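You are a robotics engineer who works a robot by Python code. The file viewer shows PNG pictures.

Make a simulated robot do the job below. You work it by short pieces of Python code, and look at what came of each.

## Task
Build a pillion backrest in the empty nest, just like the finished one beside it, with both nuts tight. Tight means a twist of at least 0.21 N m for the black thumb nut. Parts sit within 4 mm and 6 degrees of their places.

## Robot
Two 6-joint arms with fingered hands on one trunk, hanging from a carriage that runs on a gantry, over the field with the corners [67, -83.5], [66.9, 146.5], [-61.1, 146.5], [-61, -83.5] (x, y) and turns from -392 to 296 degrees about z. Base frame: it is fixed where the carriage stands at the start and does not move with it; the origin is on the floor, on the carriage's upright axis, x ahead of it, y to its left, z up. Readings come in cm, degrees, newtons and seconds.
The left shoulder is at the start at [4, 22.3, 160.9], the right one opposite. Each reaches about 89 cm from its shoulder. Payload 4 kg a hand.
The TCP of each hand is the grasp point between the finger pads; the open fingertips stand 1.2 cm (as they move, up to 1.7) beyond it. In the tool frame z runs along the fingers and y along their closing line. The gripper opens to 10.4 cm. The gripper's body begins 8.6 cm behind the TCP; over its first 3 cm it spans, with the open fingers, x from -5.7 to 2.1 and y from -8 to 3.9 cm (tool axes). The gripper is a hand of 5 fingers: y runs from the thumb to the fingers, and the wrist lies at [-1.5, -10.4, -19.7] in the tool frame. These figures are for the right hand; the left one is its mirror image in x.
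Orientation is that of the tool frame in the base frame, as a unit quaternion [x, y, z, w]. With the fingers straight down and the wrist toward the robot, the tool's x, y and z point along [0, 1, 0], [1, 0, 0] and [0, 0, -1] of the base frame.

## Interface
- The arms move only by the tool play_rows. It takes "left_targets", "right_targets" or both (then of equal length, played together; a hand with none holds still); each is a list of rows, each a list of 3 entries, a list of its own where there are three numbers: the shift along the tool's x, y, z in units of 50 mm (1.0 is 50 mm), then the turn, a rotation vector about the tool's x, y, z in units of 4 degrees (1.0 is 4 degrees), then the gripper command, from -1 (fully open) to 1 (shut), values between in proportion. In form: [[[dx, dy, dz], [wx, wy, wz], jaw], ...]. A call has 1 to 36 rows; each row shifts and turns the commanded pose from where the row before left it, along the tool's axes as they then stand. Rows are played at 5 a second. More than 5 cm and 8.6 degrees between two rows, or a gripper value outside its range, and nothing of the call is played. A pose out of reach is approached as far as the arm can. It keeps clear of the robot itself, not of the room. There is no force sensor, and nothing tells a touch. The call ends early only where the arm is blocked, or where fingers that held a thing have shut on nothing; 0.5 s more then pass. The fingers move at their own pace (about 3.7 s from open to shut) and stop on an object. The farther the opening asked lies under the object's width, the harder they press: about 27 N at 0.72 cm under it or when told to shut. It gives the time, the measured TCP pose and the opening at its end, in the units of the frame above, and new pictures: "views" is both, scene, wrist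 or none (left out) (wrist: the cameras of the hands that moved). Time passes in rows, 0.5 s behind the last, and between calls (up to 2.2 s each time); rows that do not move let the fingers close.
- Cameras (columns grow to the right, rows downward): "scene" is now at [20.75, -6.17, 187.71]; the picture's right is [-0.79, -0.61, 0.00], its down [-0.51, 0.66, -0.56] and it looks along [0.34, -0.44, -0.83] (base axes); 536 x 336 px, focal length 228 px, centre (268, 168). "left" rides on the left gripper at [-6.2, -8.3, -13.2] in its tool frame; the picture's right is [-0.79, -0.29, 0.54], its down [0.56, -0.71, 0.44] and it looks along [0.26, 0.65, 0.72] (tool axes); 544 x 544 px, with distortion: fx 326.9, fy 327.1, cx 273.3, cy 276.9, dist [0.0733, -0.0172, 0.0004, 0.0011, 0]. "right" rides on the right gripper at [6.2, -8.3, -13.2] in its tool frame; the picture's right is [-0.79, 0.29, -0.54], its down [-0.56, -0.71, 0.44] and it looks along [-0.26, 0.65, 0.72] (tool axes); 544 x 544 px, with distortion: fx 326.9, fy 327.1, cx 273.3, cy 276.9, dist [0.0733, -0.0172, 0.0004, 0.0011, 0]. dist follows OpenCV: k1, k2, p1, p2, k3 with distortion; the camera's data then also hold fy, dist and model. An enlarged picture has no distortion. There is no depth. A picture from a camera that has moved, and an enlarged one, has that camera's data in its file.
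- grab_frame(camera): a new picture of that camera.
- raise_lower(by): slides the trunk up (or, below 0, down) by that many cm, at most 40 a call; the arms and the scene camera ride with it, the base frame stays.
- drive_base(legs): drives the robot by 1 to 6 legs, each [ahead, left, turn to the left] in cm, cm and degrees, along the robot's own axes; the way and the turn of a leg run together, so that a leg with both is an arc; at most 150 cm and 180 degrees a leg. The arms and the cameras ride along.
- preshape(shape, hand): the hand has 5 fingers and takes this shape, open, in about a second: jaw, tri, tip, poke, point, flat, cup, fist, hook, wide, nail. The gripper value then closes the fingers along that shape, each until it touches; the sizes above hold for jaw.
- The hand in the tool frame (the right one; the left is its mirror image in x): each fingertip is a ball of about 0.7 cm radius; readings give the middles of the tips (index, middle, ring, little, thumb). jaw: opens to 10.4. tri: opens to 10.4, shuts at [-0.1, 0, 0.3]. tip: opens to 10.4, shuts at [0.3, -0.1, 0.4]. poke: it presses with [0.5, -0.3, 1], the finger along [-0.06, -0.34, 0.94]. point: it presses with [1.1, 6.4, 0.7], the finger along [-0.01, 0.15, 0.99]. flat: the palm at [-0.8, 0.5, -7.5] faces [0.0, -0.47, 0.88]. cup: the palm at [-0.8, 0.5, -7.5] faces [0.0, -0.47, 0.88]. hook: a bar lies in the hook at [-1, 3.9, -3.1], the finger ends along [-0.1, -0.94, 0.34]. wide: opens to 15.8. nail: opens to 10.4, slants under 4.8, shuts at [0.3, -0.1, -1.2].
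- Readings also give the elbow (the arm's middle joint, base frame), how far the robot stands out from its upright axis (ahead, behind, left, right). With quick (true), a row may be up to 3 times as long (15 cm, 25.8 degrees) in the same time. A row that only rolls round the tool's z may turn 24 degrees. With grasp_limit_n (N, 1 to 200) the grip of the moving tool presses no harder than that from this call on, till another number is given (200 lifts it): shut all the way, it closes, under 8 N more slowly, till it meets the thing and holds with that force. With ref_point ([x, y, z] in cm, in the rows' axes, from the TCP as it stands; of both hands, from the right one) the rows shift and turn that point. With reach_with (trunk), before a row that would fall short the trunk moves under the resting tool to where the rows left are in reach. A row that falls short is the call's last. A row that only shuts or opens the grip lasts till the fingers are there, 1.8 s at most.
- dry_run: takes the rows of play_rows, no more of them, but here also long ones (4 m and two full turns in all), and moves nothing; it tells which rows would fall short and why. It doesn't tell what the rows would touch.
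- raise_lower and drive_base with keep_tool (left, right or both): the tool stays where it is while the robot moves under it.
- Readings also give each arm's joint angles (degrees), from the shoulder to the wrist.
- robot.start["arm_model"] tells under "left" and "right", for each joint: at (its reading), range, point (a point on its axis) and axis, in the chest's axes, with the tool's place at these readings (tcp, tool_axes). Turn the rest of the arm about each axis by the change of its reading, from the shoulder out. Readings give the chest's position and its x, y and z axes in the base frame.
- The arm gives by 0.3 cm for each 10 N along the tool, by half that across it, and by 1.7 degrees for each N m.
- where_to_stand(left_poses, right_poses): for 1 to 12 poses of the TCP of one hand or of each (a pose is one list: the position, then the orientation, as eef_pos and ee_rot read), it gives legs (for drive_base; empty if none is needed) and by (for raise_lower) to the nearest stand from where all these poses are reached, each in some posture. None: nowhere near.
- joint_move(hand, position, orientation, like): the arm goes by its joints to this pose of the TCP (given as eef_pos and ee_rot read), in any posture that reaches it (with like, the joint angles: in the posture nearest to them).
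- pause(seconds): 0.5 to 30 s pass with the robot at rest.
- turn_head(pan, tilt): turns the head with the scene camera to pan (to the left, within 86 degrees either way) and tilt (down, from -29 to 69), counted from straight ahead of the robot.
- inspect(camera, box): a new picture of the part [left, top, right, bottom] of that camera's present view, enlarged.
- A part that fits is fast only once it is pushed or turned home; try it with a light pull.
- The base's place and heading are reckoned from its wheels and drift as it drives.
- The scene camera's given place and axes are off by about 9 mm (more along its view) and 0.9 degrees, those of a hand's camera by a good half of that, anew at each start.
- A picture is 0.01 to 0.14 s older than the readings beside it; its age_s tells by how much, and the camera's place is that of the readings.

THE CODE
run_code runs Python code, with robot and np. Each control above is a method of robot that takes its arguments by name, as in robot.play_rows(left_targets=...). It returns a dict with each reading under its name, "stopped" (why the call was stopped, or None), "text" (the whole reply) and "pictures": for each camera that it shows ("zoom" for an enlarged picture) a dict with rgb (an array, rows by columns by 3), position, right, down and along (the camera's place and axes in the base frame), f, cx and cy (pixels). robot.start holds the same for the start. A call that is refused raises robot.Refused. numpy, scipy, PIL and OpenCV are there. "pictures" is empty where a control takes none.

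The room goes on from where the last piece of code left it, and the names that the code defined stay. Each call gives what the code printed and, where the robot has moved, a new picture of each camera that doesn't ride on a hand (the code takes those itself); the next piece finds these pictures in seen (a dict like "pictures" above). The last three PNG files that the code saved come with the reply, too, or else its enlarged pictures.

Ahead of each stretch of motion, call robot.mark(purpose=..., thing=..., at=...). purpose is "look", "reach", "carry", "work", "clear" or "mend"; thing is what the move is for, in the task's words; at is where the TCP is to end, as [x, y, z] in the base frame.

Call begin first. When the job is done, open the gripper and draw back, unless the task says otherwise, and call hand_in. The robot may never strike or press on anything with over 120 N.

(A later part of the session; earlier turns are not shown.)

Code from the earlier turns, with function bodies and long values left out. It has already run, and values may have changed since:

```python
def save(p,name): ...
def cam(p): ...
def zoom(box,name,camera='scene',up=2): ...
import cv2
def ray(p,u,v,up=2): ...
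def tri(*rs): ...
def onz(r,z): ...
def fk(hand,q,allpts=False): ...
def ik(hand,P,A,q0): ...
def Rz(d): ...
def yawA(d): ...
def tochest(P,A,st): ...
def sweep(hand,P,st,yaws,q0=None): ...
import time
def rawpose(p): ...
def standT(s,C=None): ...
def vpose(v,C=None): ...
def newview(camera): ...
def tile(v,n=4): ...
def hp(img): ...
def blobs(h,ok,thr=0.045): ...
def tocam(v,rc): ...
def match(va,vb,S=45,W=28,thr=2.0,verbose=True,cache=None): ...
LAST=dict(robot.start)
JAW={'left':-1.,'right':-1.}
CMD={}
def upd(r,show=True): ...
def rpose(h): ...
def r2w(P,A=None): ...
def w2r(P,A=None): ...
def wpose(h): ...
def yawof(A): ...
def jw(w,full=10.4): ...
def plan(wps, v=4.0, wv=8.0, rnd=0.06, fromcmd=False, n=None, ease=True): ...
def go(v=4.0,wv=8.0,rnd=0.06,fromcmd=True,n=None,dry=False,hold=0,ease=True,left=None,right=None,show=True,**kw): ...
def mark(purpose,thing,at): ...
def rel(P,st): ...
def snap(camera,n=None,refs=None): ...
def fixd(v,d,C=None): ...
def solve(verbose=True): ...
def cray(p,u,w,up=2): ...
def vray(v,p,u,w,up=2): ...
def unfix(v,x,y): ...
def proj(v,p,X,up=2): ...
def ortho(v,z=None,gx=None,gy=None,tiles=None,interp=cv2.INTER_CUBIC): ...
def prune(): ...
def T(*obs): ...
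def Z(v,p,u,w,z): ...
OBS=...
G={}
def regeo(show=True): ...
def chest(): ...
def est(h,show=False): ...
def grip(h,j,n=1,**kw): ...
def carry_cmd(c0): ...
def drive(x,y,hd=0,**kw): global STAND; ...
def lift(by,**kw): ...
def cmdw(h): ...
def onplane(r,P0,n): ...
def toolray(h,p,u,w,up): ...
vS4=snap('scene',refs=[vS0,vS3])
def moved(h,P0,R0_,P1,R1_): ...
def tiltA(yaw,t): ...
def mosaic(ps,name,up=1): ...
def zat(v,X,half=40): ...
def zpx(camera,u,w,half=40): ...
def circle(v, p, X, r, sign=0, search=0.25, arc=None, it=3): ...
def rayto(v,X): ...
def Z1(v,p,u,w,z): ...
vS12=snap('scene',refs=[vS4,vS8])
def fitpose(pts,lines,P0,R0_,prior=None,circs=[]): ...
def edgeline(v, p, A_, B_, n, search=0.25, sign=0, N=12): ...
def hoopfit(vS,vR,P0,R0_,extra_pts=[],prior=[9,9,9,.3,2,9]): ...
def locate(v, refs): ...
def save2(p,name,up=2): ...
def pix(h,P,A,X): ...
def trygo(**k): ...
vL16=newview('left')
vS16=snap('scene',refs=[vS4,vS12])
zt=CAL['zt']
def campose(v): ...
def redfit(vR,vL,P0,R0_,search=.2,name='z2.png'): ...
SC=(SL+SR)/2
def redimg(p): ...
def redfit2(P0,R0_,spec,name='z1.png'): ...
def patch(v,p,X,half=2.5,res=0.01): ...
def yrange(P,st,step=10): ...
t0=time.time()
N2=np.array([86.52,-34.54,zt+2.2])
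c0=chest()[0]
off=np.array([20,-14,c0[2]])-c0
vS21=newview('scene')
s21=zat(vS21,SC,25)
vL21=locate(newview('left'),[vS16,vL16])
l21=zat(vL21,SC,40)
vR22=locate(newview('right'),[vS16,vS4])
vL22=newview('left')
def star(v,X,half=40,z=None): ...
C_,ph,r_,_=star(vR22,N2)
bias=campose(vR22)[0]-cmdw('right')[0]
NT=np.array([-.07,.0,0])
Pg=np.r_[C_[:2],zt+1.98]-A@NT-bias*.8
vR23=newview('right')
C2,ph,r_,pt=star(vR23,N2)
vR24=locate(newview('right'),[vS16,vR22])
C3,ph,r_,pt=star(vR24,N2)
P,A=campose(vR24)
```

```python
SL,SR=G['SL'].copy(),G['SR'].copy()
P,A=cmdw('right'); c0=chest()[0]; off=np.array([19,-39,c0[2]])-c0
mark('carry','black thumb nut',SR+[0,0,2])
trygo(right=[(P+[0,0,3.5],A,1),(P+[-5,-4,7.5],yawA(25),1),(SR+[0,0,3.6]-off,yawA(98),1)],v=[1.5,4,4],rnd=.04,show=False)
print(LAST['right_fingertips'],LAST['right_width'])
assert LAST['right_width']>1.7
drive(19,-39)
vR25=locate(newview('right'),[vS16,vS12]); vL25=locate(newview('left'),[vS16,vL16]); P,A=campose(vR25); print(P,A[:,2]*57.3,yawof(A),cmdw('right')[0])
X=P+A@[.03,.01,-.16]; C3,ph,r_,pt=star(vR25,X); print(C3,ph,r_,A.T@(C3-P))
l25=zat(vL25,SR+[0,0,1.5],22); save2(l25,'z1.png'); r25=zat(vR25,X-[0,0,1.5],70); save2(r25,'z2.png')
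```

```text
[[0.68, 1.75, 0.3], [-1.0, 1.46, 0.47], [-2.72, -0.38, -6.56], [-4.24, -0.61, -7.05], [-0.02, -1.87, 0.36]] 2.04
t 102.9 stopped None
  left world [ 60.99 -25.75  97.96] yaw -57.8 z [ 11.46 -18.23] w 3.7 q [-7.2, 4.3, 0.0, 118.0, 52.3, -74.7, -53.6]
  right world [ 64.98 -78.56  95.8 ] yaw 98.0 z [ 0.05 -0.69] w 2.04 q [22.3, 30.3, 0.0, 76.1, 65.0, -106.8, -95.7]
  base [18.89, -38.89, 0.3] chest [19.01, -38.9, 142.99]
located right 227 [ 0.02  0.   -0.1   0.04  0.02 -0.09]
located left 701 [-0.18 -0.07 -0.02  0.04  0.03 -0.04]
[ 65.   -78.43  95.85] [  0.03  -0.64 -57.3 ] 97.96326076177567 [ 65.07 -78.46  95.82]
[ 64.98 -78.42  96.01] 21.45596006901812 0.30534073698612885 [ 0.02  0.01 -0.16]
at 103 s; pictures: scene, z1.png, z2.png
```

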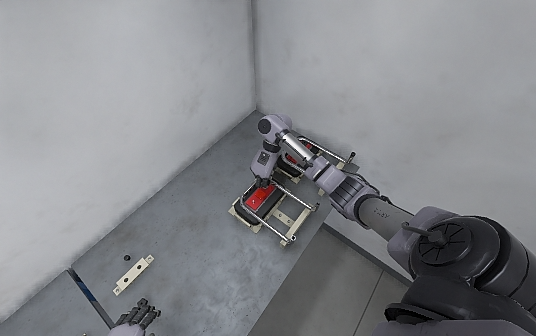

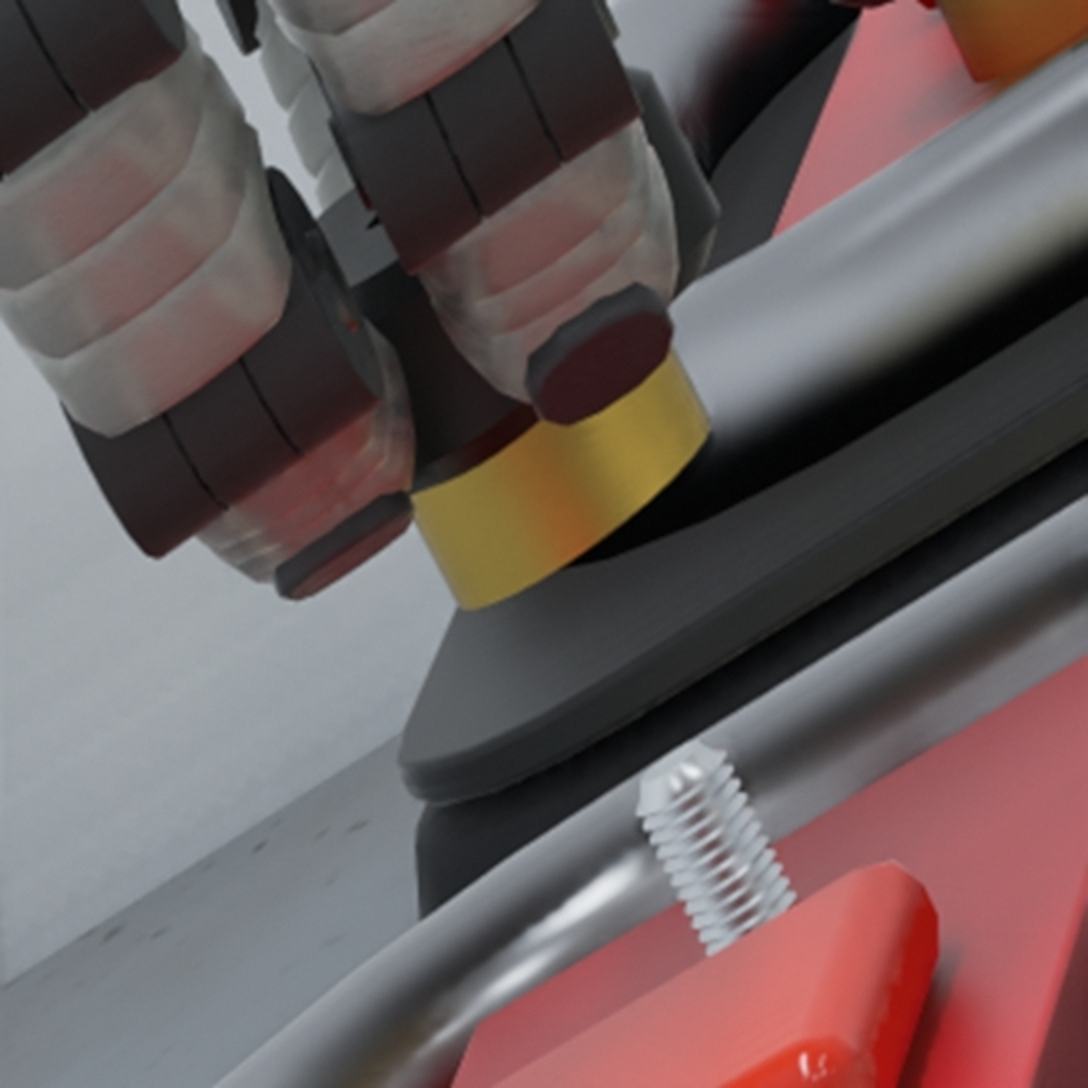

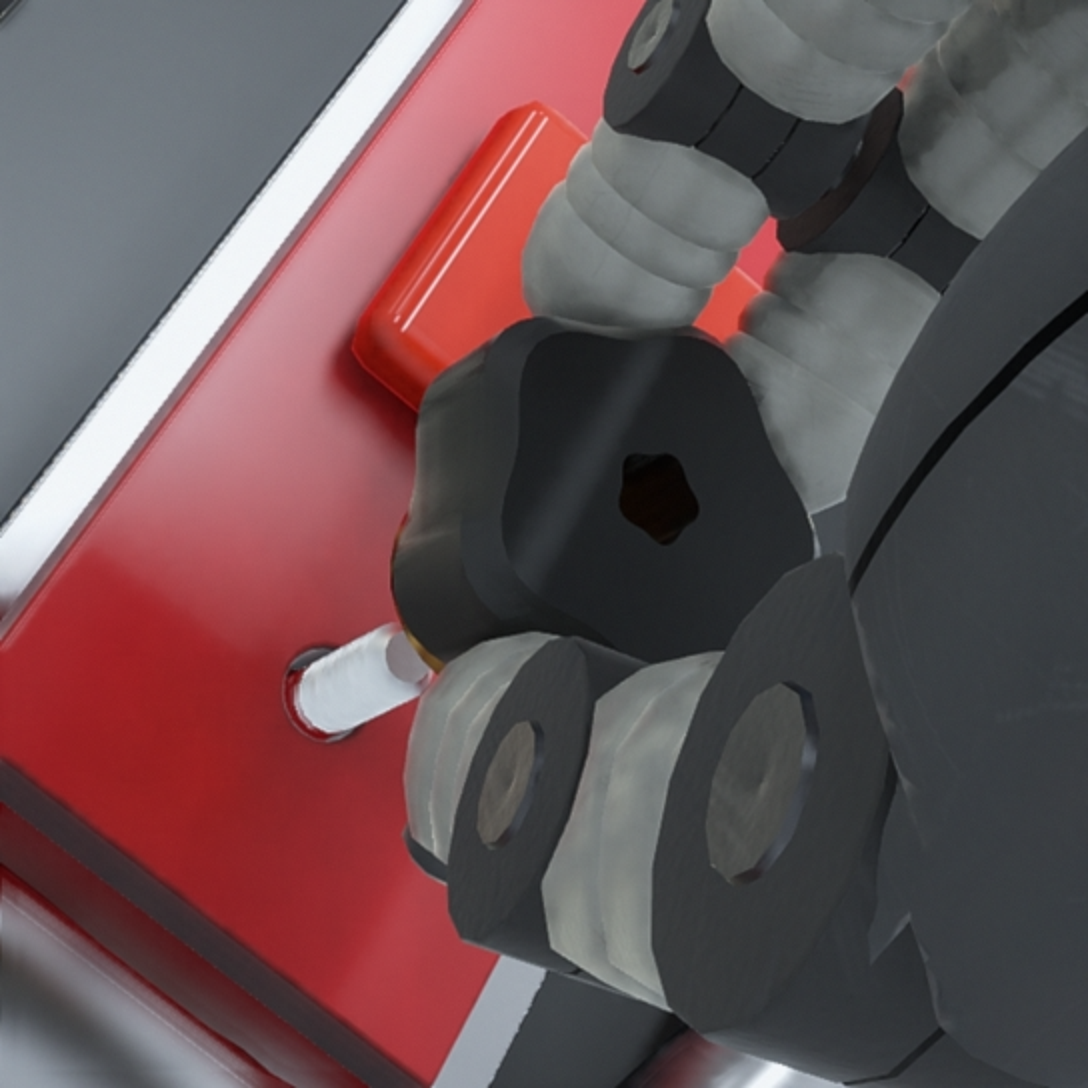

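```python
St,e=T((vR25,r25,411,654),(vL25,l25,678,757)); print(St,e,SR)
Nb=P+A@[.03,.01,2.04]; o,d=vray(vL25,l25,585,516); print(Nb,o+d*((Nb-o)@d)-Nb)
ST=(St+SR)/2
Pc,Ac=cmdw('right'); dd=np.r_[(ST-Nb)[:2],0]
mark('carry','black thumb nut',ST+[0,0,1.7])
trygo(right=[(Pc+dd+[0,0,ST[2]+.4-Nb[2]],Ac,1),(Pc+dd+[0,0,ST[2]-.3-Nb[2]],Ac,1)],v=[.5,.2],rnd=.02)
def nutstate(X,name='z1.png',vL=None):
    vR=locate(newview('right'),[vS16,vS12]); P,A=campose(vR); Pc,Ac=cmdw('right')
    print('tcp',P,'-cmd',P-Pc,'yaw %.2f cmd %.2f'%(yawof(A),yawof(Ac)),'tilt',A[:2,2]*57.3)
    Xn=P+A@[.03,.01,-.16]; C3,ph,r_,pt=star(vR,Xn); print('nut',C3,'phase %.1f rel %.1f'%(ph,(ph-yawof(A)+36)%72-36),'r %.2f'%r_,'in tool',A.T@(C3-P))
    o,d=rayto(vR,C3); Xa,e=tri((o,d),(X,np.array([0,0,1.]))); print('top on axis',Xa,'%.2f'%e,'gap to plate %.2f'%(Xa[2]-2.2-90.95))
    vL=vL or VL; z=zat(vL,X+[0,0,.3],22); im=np.asarray(z['rgb'],np.uint8).copy()
    for h in np.arange(90.95,92.6,.1):
        for s in(1,-1):
            u,w=proj(vL,z,np.r_[X[:2],h]+s*np.array([.96,.28,0])*.85,1)[0]; cv2.circle(im,(int(u),int(w)),1,(0,255,0) if round((h-90.95)*10)%5 else (0,0,255),-1)
    mosaic([{'rgb':im},zat(vR,Xn-[0,0,1],70),pt],name); return vR,Xa,ph,P,A
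VL=vL25; _=nutstate(ST)
```

```text
[ 65.11 -78.54  92.24] 0.03 [ 65.12 -78.6   92.23]
[ 64.97 -78.45  93.81] [-0.05 -0.02  0.02]
t 104.8 stopped None
  left world [ 60.87 -25.76  97.97] yaw -57.8 z [ 11.46 -18.23] w 3.7 q [-7.2, 4.3, 0.0, 118.0, 52.3, -74.7, -53.6]
  right world [ 65.31 -78.73  94.21] yaw 98.0 z [ 0.05 -0.69] w 2.05 q [23.1, 29.0, 0.0, 72.0, 62.8, -105.4, -98.9]
  base [18.89, -38.93, 0.3] chest [18.97, -38.92, 142.88]
   right meas-cmd [ 0.09 -0.15  0.27] [-0.69 -0.06  0.03]
located right 227 [-0.09  0.02 -0.07  0.01 -0.02  0.02]
tcp [ 65.18 -78.64  94.15] -cmd [-0.03 -0.06  0.21] yaw 97.98 cmd 97.99 tilt [ 0.05 -0.63]
nut [ 65.18 -78.65  94.31] phase 21.5 rel -4.5 r 0.31 in tool [ 0.   -0.01 -0.16]
top on axis [ 65.16 -78.59  94.25] 0.05 gap to plate 1.10
at 105 s; pictures: scene, z1.png
```

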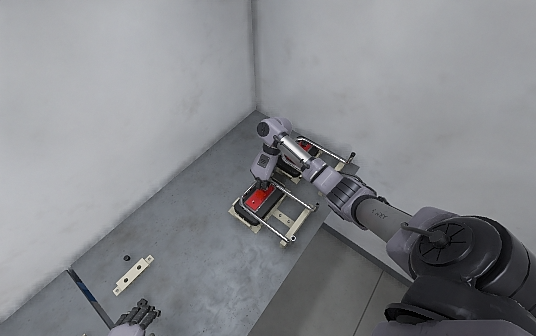

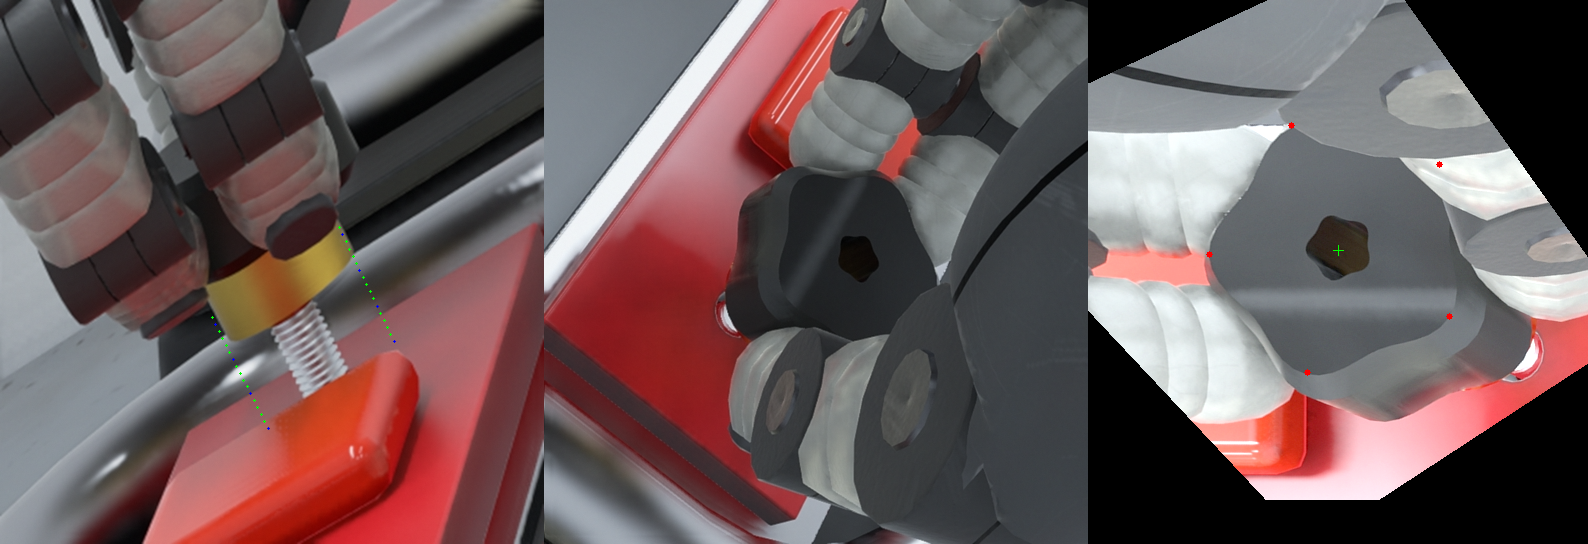

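```python
def roll(deg,j=None,step=12.,dz=0.,h='right',**kw):
    # clockwise from above for deg>0; dz>0 goes down (in the first and last, short rows)
    j=JAW[h] if j is None else j; s=np.sign(deg); a=abs(deg)
    if a<=24: st=[a/3]*3
    else:
        e=min(8,step/2); n=int(np.ceil((a-2*e)/step)); st=[e]+[(a-2*e)/n]*n+[e]
    zs=[dz/len(st)]*len(st) if max(st)<=8.5 else [dz/2]+[0]*(len(st)-2)+[dz/2]
    rows=[[[0,0,float(z/5)],[0,0,float(s*x/4)],float(j)] for x,z in zip(st,zs)]
    txt=robot.dry_run(**{h+'_targets':rows})['text']
    if 'every row' not in txt: print(txt); raise RuntimeError('not in reach')
    r=upd(robot.play_rows(**{h+'_targets':rows},**kw),False); JAW[h]=j
    P,A=CMD[h]; CMD[h]=(P+A[:,2]*dz,A@Rz(deg))
    if r['stopped']: print(r['text']); CMD[h]=est(h); raise RuntimeError(r['stopped'])
    return r
mark('work','black thumb nut',ST+[0,0,1.6])
roll(216,step=8.5,dz=.08); print(LAST['time_s'],LAST['right_fingertips'],LAST['right_joint angles'])
_=nutstate(ST)
```

```text
111.2 [[0.68, 1.75, 0.3], [-0.95, 1.36, 0.33], [-2.72, -0.38, -6.56], [-4.24, -0.61, -7.05], [0.02, -1.9, 0.27]] [20.2, 2.9, 0.0, 72.1, -32.4, -107.9, 111.1]
located right 74 [-0.09  0.05 -0.09 -0.02  0.01 -0.17]
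tcp [ 65.09 -78.51  94.  ] -cmd [-0.12  0.07  0.14] yaw -117.82 cmd -118.01 tilt [ 0.03 -0.94]
nut [ 65.14 -78.44  94.16] phase 22.7 rel -3.4 r 0.31 in tool [ 0.01 -0.08 -0.16]
top on axis [ 65.09 -78.52  94.06] 0.05 gap to plate 0.91
at 111 s; pictures: scene, z1.png
```

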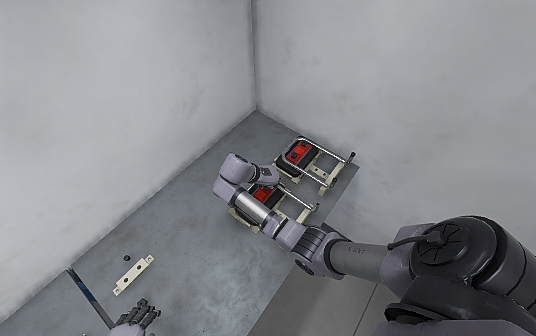

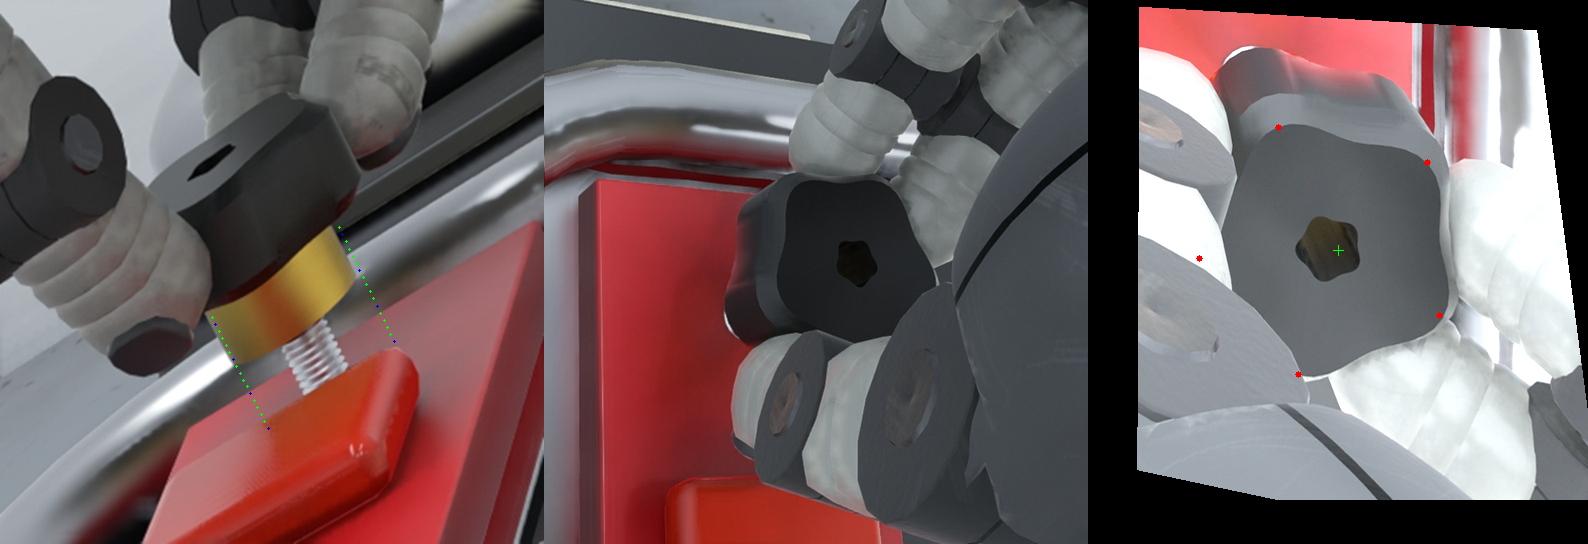

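```python
grip('right',jw(4.0))
roll(-216,step=18)
_=nutstate(ST)
```

```text
t 112.8 None right w 3.9 [[0.77, 2.75, 0.42], [-1.06, 2.6, 0.43], [-2.58, -0.72, -5.59], [-4.16, -0.97, -6.24], [-0.05, -2.88, 0.28]]
located right 227 [ 0.02  0.05  0.06  0.08 -0.1  -0.06]
tcp [ 65.27 -78.5   94.07] -cmd [0.06 0.08 0.21] yaw 98.23 cmd 97.99 tilt [ 0.31 -0.47]
nut [ 64.89 -79.01  94.23] phase 23.7 rel -2.6 r 0.30 in tool [ 0.45 -0.45 -0.16]
top on axis [ 65.12 -78.57  93.53] 0.00 gap to plate 0.38
at 116 s; pictures: scene, z1.png
```

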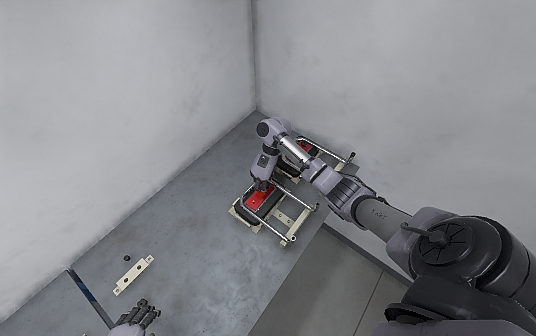

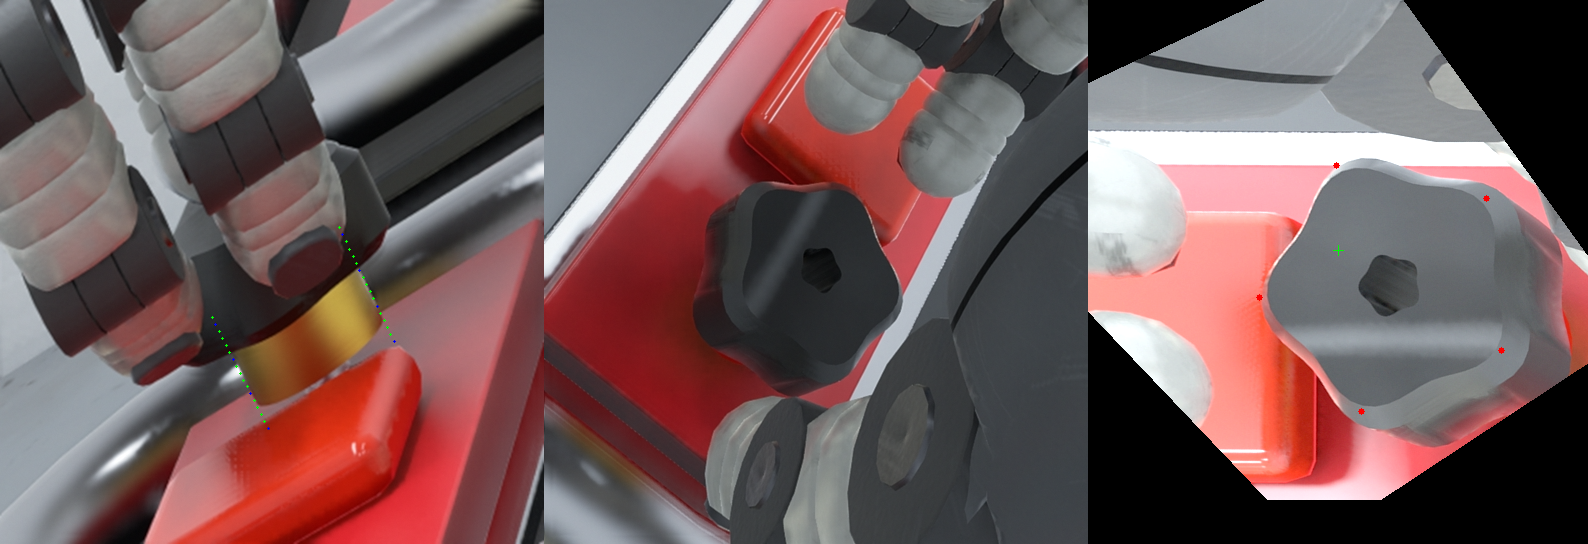

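```python
P,A=cmdw('right')
trygo(right=[(P+[-.06,-.02,-.68],A,jw(4.0))],n=2,show=False)
grip('right',1.0)
roll(216,step=14,dz=.14); print(LAST['time_s'],LAST['right_fingertips'])
_=nutstate(ST)
```

```text
t 118.5 None right w 1.8 [[0.7, 1.57, 0.51], [-0.99, 1.49, 0.35], [-2.6, -0.68, -6.03], [-4.2, -0.87, -6.6], [-0.04, -2.05, 0.23]]
122.4 [[0.71, 1.62, 0.43], [-0.99, 1.49, 0.35], [-2.66, -0.5, -6.6], [-4.34, -0.66, -7.05], [-0.01, -1.9, 0.36]]
located right 70 [-0.11  0.08 -0.04  0.06  0.09 -0.12]
tcp [ 65.05 -78.54  93.27] -cmd [-0.1   0.06  0.22] yaw -117.99 cmd -118.01 tilt [ 0.02 -0.73]
nut [ 65.14 -78.59  93.43] phase 23.5 rel -2.5 r 0.31 in tool [ 0.1  -0.   -0.16]
top on axis [ 65.12 -78.58  93.41] 0.01 gap to plate 0.26
at 122 s; pictures: scene, z1.png
```

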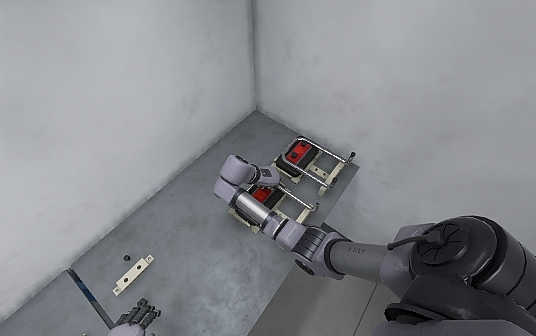

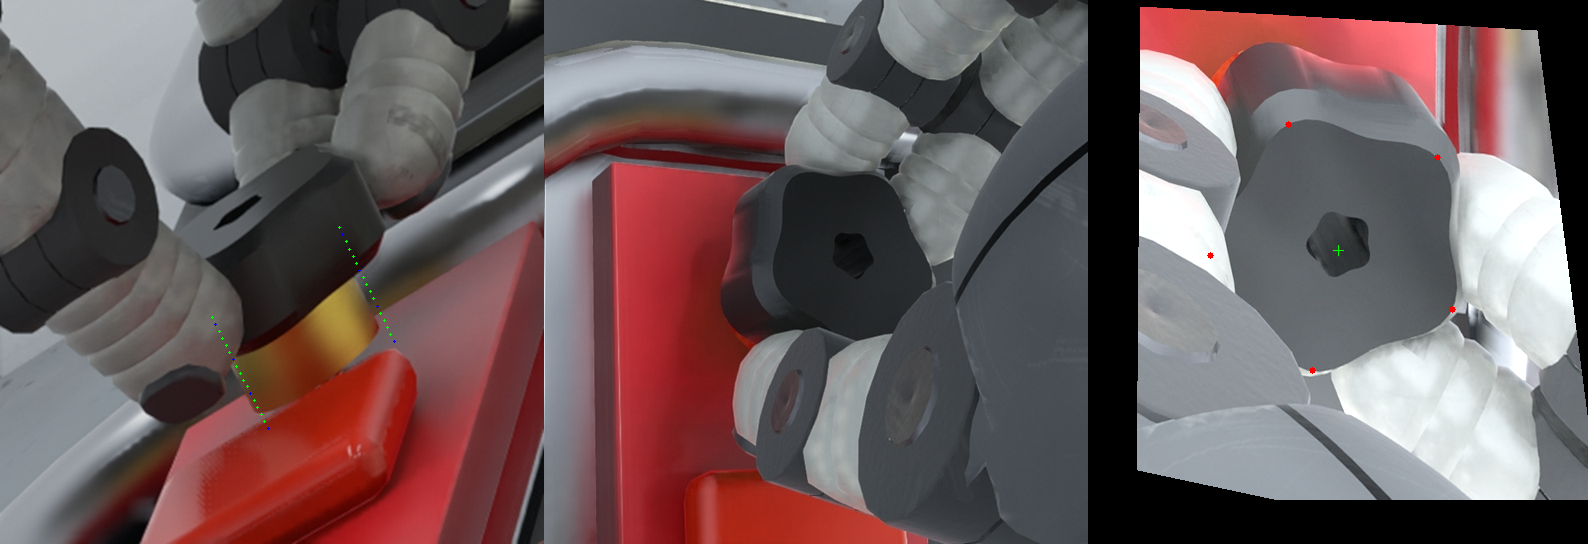

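```python
grip('right',jw(4.0))
roll(-216,step=20)
_=nutstate(ST,'z2.png')
grip('right',1.0)
roll(216,step=14,dz=.06); print(LAST['time_s'],LAST['right_fingertips'])
_=nutstate(ST)
```

```text
t 124.0 None right w 4.02 [[0.8, 2.69, 0.41], [-0.95, 2.78, 0.44], [-2.62, -0.71, -5.68], [-4.12, -0.82, -6.22], [0.05, -2.8, 0.33]]
located right 216 [-0.01  0.04  0.01  0.   -0.01 -0.07]
tcp [ 65.03 -78.5   93.23] -cmd [-0.12  0.1   0.19] yaw 98.08 cmd 97.99 tilt [ 0.22 -0.59]
nut [ 65.18 -78.52  93.39] phase 22.1 rel -4.0 r 0.31 in tool [-0.14 -0.03 -0.16]
top on axis [ 65.13 -78.58  93.49] 0.01 gap to plate 0.34
t 128.6 None right w 2.02 [[0.69, 1.56, 0.2], [-0.98, 1.59, 0.37], [-2.62, -0.65, -5.97], [-4.21, -0.88, -6.58], [0.08, -1.92, 0.26]]
132.5 [[0.65, 1.64, 0.41], [-0.99, 1.73, 0.26], [-2.67, -0.43, -6.6], [-4.29, -0.73, -7.13], [0.04, -1.77, 0.32]]
located right 64 [ 0.   -0.01 -0.02  0.11 -0.   -0.07]
tcp [ 65.16 -78.6   93.17] -cmd [ 0.01 -0.    0.19] yaw -118.15 cmd -118.01 tilt [ 0.26 -0.78]
nut [ 65.03 -78.62  93.34] phase 23.3 rel -2.6 r 0.31 in tool [-0.1   0.08 -0.16]
top on axis [ 65.12 -78.57  93.46] 0.00 gap to plate 0.31
at 132 s; pictures: scene, z2.png, z1.png
```

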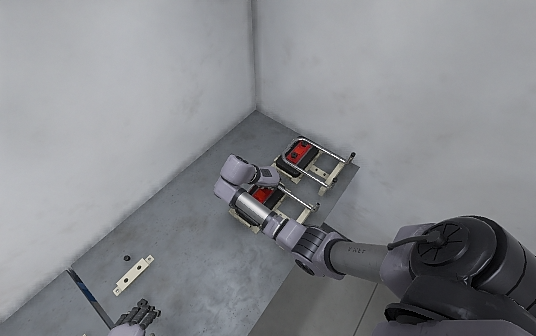

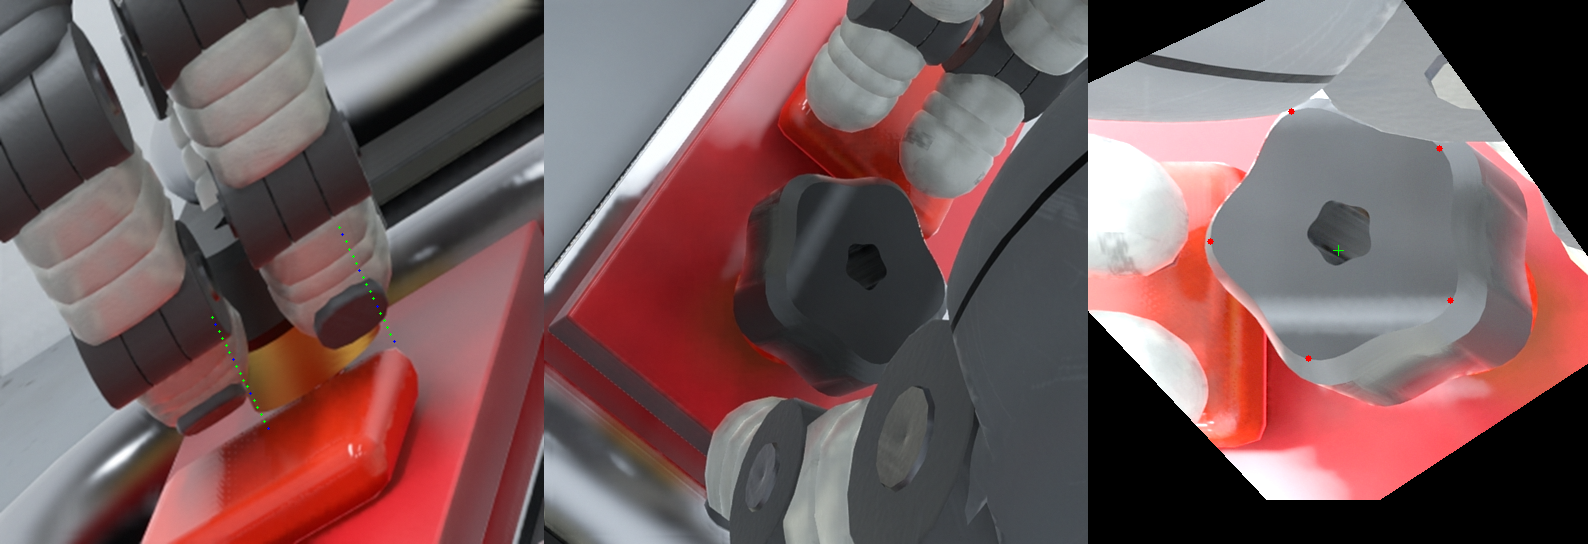

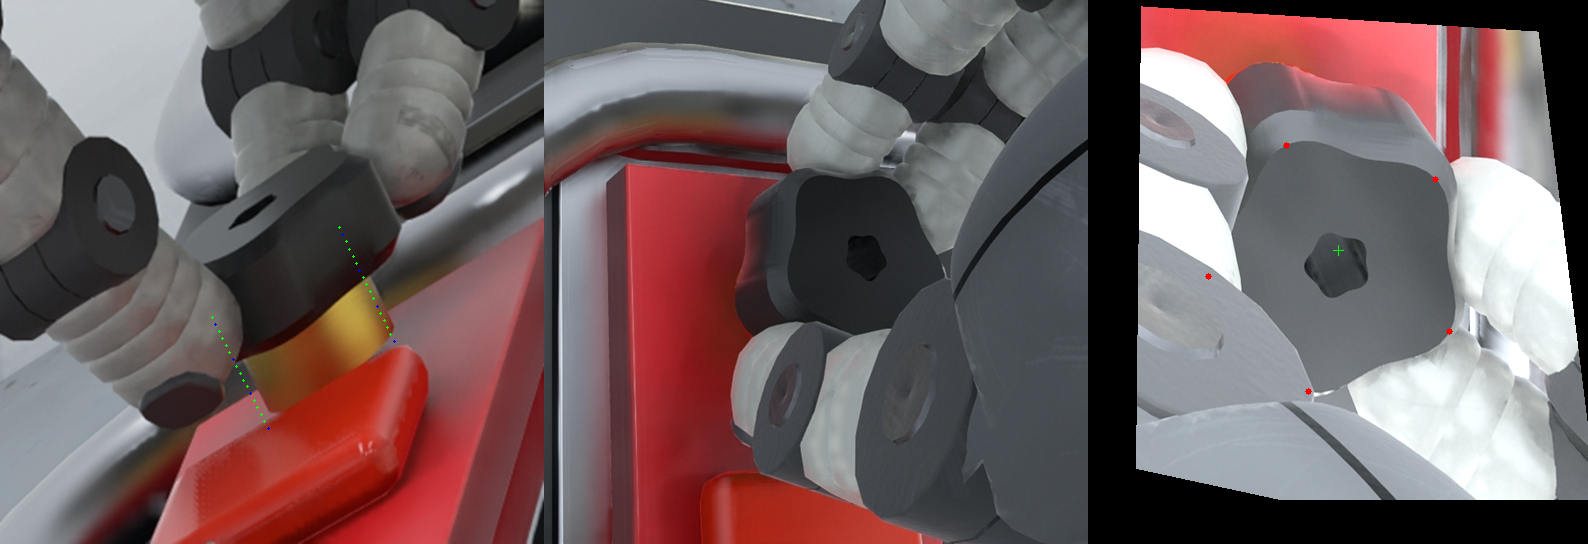

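```python
def holeL(vL,X):
    z=zat(vL,X,22); g=cv2.GaussianBlur(np.asarray(z['rgb'],np.float32).mean(2),(0,0),1.5); u,w=proj(vL,z,X,1)[0]
    bh=cv2.morphologyEx(g,cv2.MORPH_BLACKHAT,np.ones((35,35),np.uint8)); yy,xx=np.mgrid[:544,:544]; bh[np.hypot(xx-u,yy-w)>45]=0
    n,lab,st_,cen=cv2.connectedComponentsWithStats((bh>.5*bh.max()).astype(np.uint8)); k=1+np.argmax(st_[1:,4]); return vray(vL,z,cen[k][0]+.5,cen[k][1]+.5,1)
def nuttop(s):
    vR,Xa=s[0],s[1]; vL=locate(newview('left'),[vS16]); X,e=tri(rayto(vR,Xa),holeL(vL,Xa)); print('=> nut top',X,'%.2f'%e,'gap %.2f'%(X[2]-93.15)); return X
X=nuttop(_)
grip('right',jw(4.0))
roll(-216,step=20)
grip('right',1.0)
roll(216,step=14,dz=.06); print(LAST['time_s'],LAST['right_fingertips'])
s=nutstate(np.r_[X[:2],ST[2]]); X=nuttop(s)
```

```text
located left 405 [-0.02  0.06  0.07  0.02  0.01 -0.1 ]
=> nut top [ 65.3  -78.48  93.78] 0.03 gap 0.63
t 134.0 None right w 4.03 [[0.83, 2.7, 0.33], [-0.94, 2.66, 0.34], [-2.6, -0.67, -5.63], [-4.23, -1.02, -6.21], [-0.09, -2.76, 0.25]]
t 138.6 None right w 2.15 [[0.71, 1.71, 0.45], [-1.0, 1.48, 0.39], [-2.65, -0.74, -6.01], [-4.23, -0.94, -6.52], [0.02, -1.99, 0.32]]
142.4 [[0.66, 1.63, 0.32], [-1.0, 1.48, 0.39], [-2.69, -0.49, -6.59], [-4.29, -0.68, -7.11], [-0.1, -1.94, 0.31]]
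located right 66 [-0.02  0.08  0.08  0.07 -0.12 -0.  ]
tcp [ 65.08 -78.66  93.06] -cmd [-0.08 -0.06  0.13] yaw -118.22 cmd -118.01 tilt [ 0.15 -0.53]
nut [ 65.03 -78.62  93.22] phase 26.7 rel 0.9 r 0.31 in tool [-0.06 -0.01 -0.16]
top on axis [ 65.3  -78.48  93.62] 0.00 gap to plate 0.47
located left 381 [-0.02  0.07  0.07  0.01  0.01 -0.1 ]
=> nut top [ 65.28 -78.49  93.72] 0.08 gap 0.57
at 142 s; pictures: scene, z1.png
```

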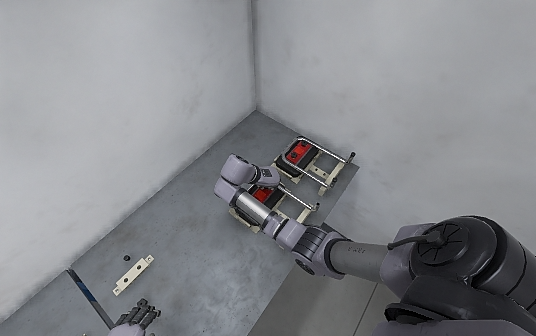

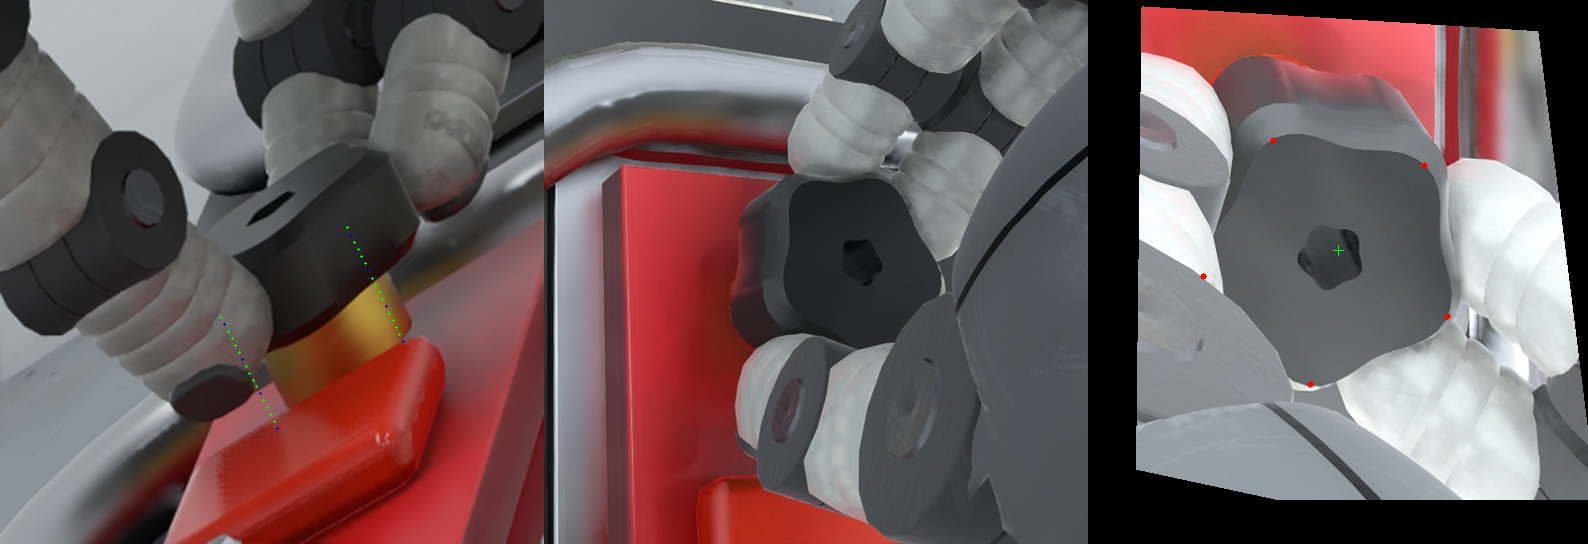

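```python
vL=locate(newview('left'),[vS16,vL16]); VL=vL; z=zat(vL,ST+[0,0,.2],20)
a=np.asarray(z['rgb'],float); q=dict(z); q['rgb']=(255*np.clip(a/200,0,1)**.65); save2(q,'z1.png')
vS=newview('scene'); zs=zat(vS,ST,20); save2(zs,'z2.png')
```

```text
located left 695 [-0.03  0.07  0.08  0.02  0.02 -0.1 ]
at 142 s; pictures: z1.png, z2.png
```

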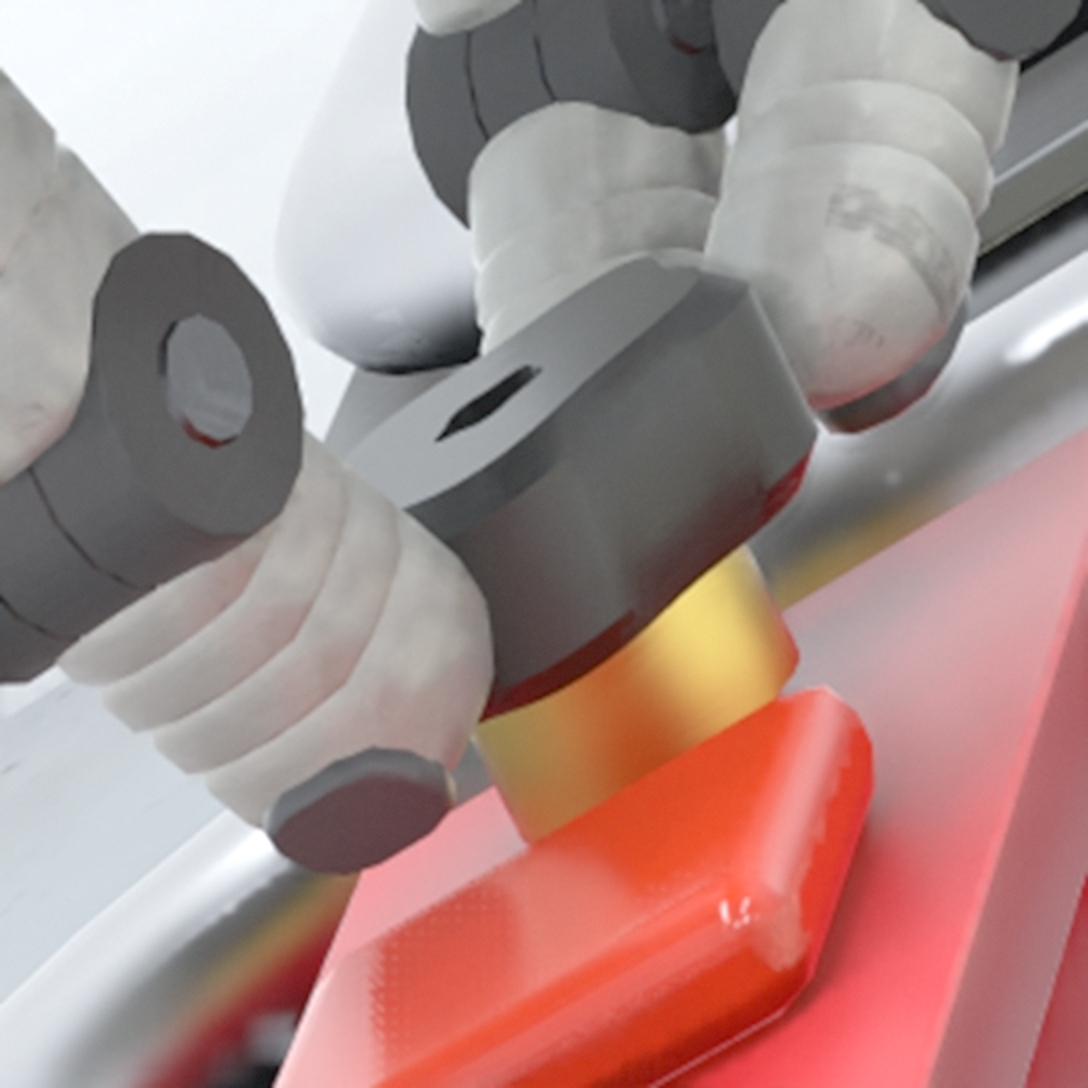

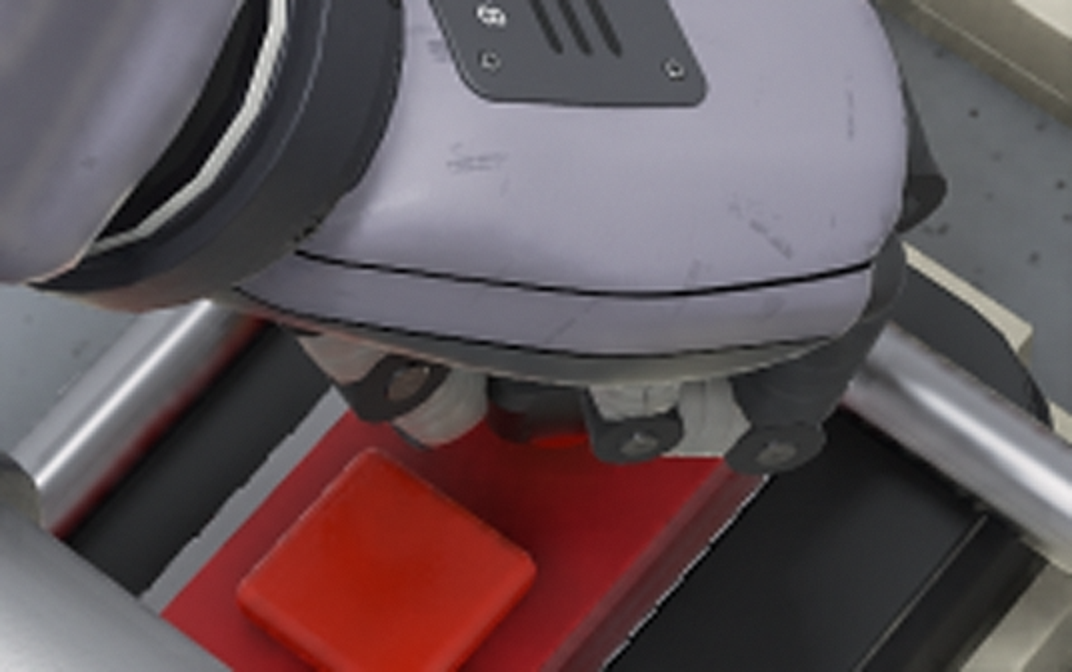

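```python
X,e=tri(rayto(s[0],s[1]),vray(vL,z,488,404)); print(X,e,G['mnutL'],G['mnutR'],G['nut1'][2]-zt,G['nut2'][2]-zt)
def holeL(vL,X):
    z=zat(vL,X,22); g=cv2.GaussianBlur(np.asarray(z['rgb'],np.float32).mean(2),(0,0),1.5); u,w=proj(vL,z,X,1)[0]
    bh=cv2.morphologyEx(g,cv2.MORPH_BLACKHAT,np.ones((25,25),np.uint8)); yy,xx=np.mgrid[:544,:544]; win=np.hypot(xx-u,yy-w)<45
    m=(g<g[win].min()+9)&win&(bh>6)
    n,lab,st_,cen=cv2.connectedComponentsWithStats(m.astype(np.uint8)); k=1+np.argmax(st_[1:,4]); return vray(vL,z,cen[k][0]+.5,cen[k][1]+.5,1)
def nuttop(s):
    vR=s[0]; Xa=s[3]+s[4]@[0,0,-.16]; vL=locate(newview('left'),[vS16]); X,e=tri(rayto(vR,s[1]),holeL(vL,Xa)); print('=> nut top',X,'%.2f'%e,'gap %.2f'%(X[2]-93.13)); return X
X=nuttop(s)
```

```text
[ 65.12 -78.57  93.34] 0.0038958969541957257 [ 65.29 -97.58  93.06] [  65.27 -105.55   93.11] 2.2116965741141428 2.2521540234990454
located left 388 [-0.03  0.07  0.07  0.02  0.02 -0.1 ]
=> nut top [ 65.12 -78.57  93.35] 0.00 gap 0.22
at 142 s; pictures: 843_zoom.png, 844_zoom.png, 845_zoom.png
```

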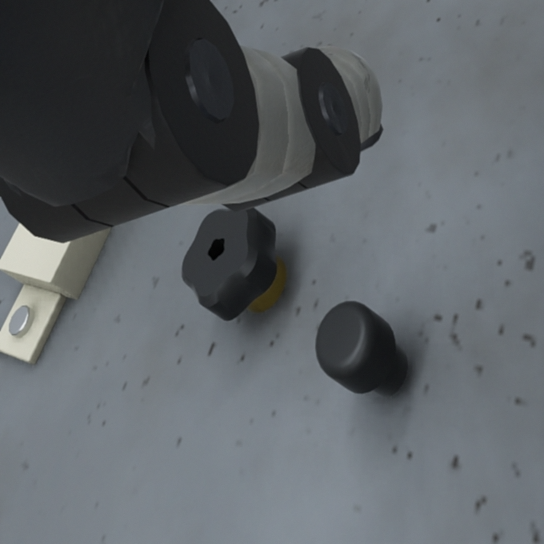

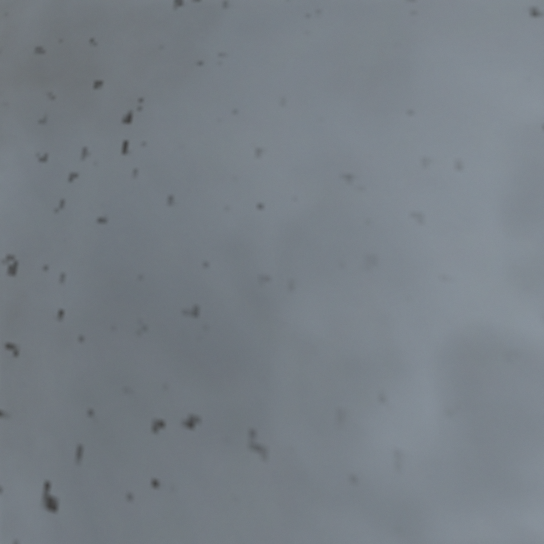

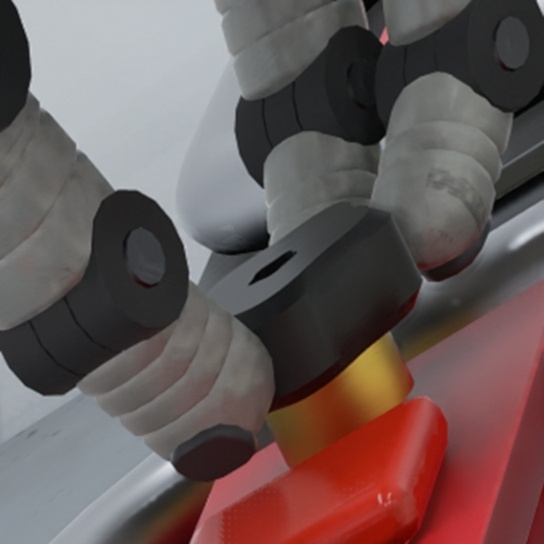

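```python
def stroke(deg=216,dz=0.,back=None,**kw):
    grip('right',jw(4.0)); roll(-(back or deg),step=20); grip('right',1.0,**kw); roll(deg,step=14,dz=dz); print(LAST['time_s'],LAST['right_fingertips'])
for i in range(2):
    stroke(); s=nutstate(ST); X=nuttop(s)
    if abs((s[2]-yawof(s[4])+36)%72-36)>7 or X[2]<93.19: break
```

```text
t 143.9 None right w 4.09 [[0.77, 2.72, 0.43], [-1.0, 2.77, 0.46], [-2.6, -0.64, -5.54], [-4.17, -0.89, -6.32], [0.04, -2.74, 0.28]]
t 148.5 None right w 2.0 [[0.7, 1.72, 0.42], [-1.01, 1.49, 0.41], [-2.6, -0.71, -5.99], [-4.22, -0.87, -6.53], [-0.03, -1.95, 0.29]]
152.5 [[0.71, 1.8, 0.32], [-1.01, 1.49, 0.41], [-2.74, -0.48, -6.61], [-4.31, -0.7, -6.98], [0.11, -1.8, 0.28]]
located right 69 [-0.02  0.05  0.03  0.01  0.03 -0.01]
tcp [ 65.02 -78.54  93.04] -cmd [-0.13  0.06  0.12] yaw -118.36 cmd -118.01 tilt [ 0.07 -0.69]
nut [ 65.03 -78.63  93.2 ] phase 25.4 rel -0.3 r 0.29 in tool [ 0.05  0.08 -0.16]
top on axis [ 65.12 -78.58  93.33] 0.01 gap to plate 0.18
located left 405 [-0.01  0.08  0.06  0.02  0.01 -0.1 ]
=> nut top [ 65.17 -78.55  93.59] 0.11 gap 0.46
t 154.1 None right w 4.09 [[0.81, 2.72, 0.38], [-1.0, 2.82, 0.42], [-2.69, -0.66, -5.65], [-4.18, -0.98, -6.23], [-0.02, -2.78, 0.25]]
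t 158.6 None right w 2.11 [[0.75, 1.7, 0.36], [-1.06, 1.48, 0.47], [-2.6, -0.61, -6.07], [-4.24, -0.93, -6.51], [0.05, -1.9, 0.27]]
162.9 [[0.75, 1.7, 0.36], [-1.06, 1.48, 0.47], [-2.74, -0.34, -6.52], [-4.41, -0.79, -7.07], [-0.02, -1.78, 0.36]]
located right 67 [-0.   -0.03  0.06  0.02  0.01 -0.02]
tcp [ 65.06 -78.53  93.04] -cmd [-0.09  0.07  0.12] yaw -118.12 cmd -118.01 tilt [ 0.07 -0.76]
nut [ 65.05 -78.61  93.2 ] phase 26.4 rel 0.5 r 0.29 in tool [ 0.03  0.08 -0.16]
top on axis [ 65.12 -78.57  93.3 ] 0.01 gap to plate 0.15
located left 394 [-0.02  0.07  0.07  0.02  0.02 -0.1 ]
=> nut top [ 65.2  -78.53  93.6 ] 0.11 gap 0.47
at 163 s; pictures: scene, z1.png
```

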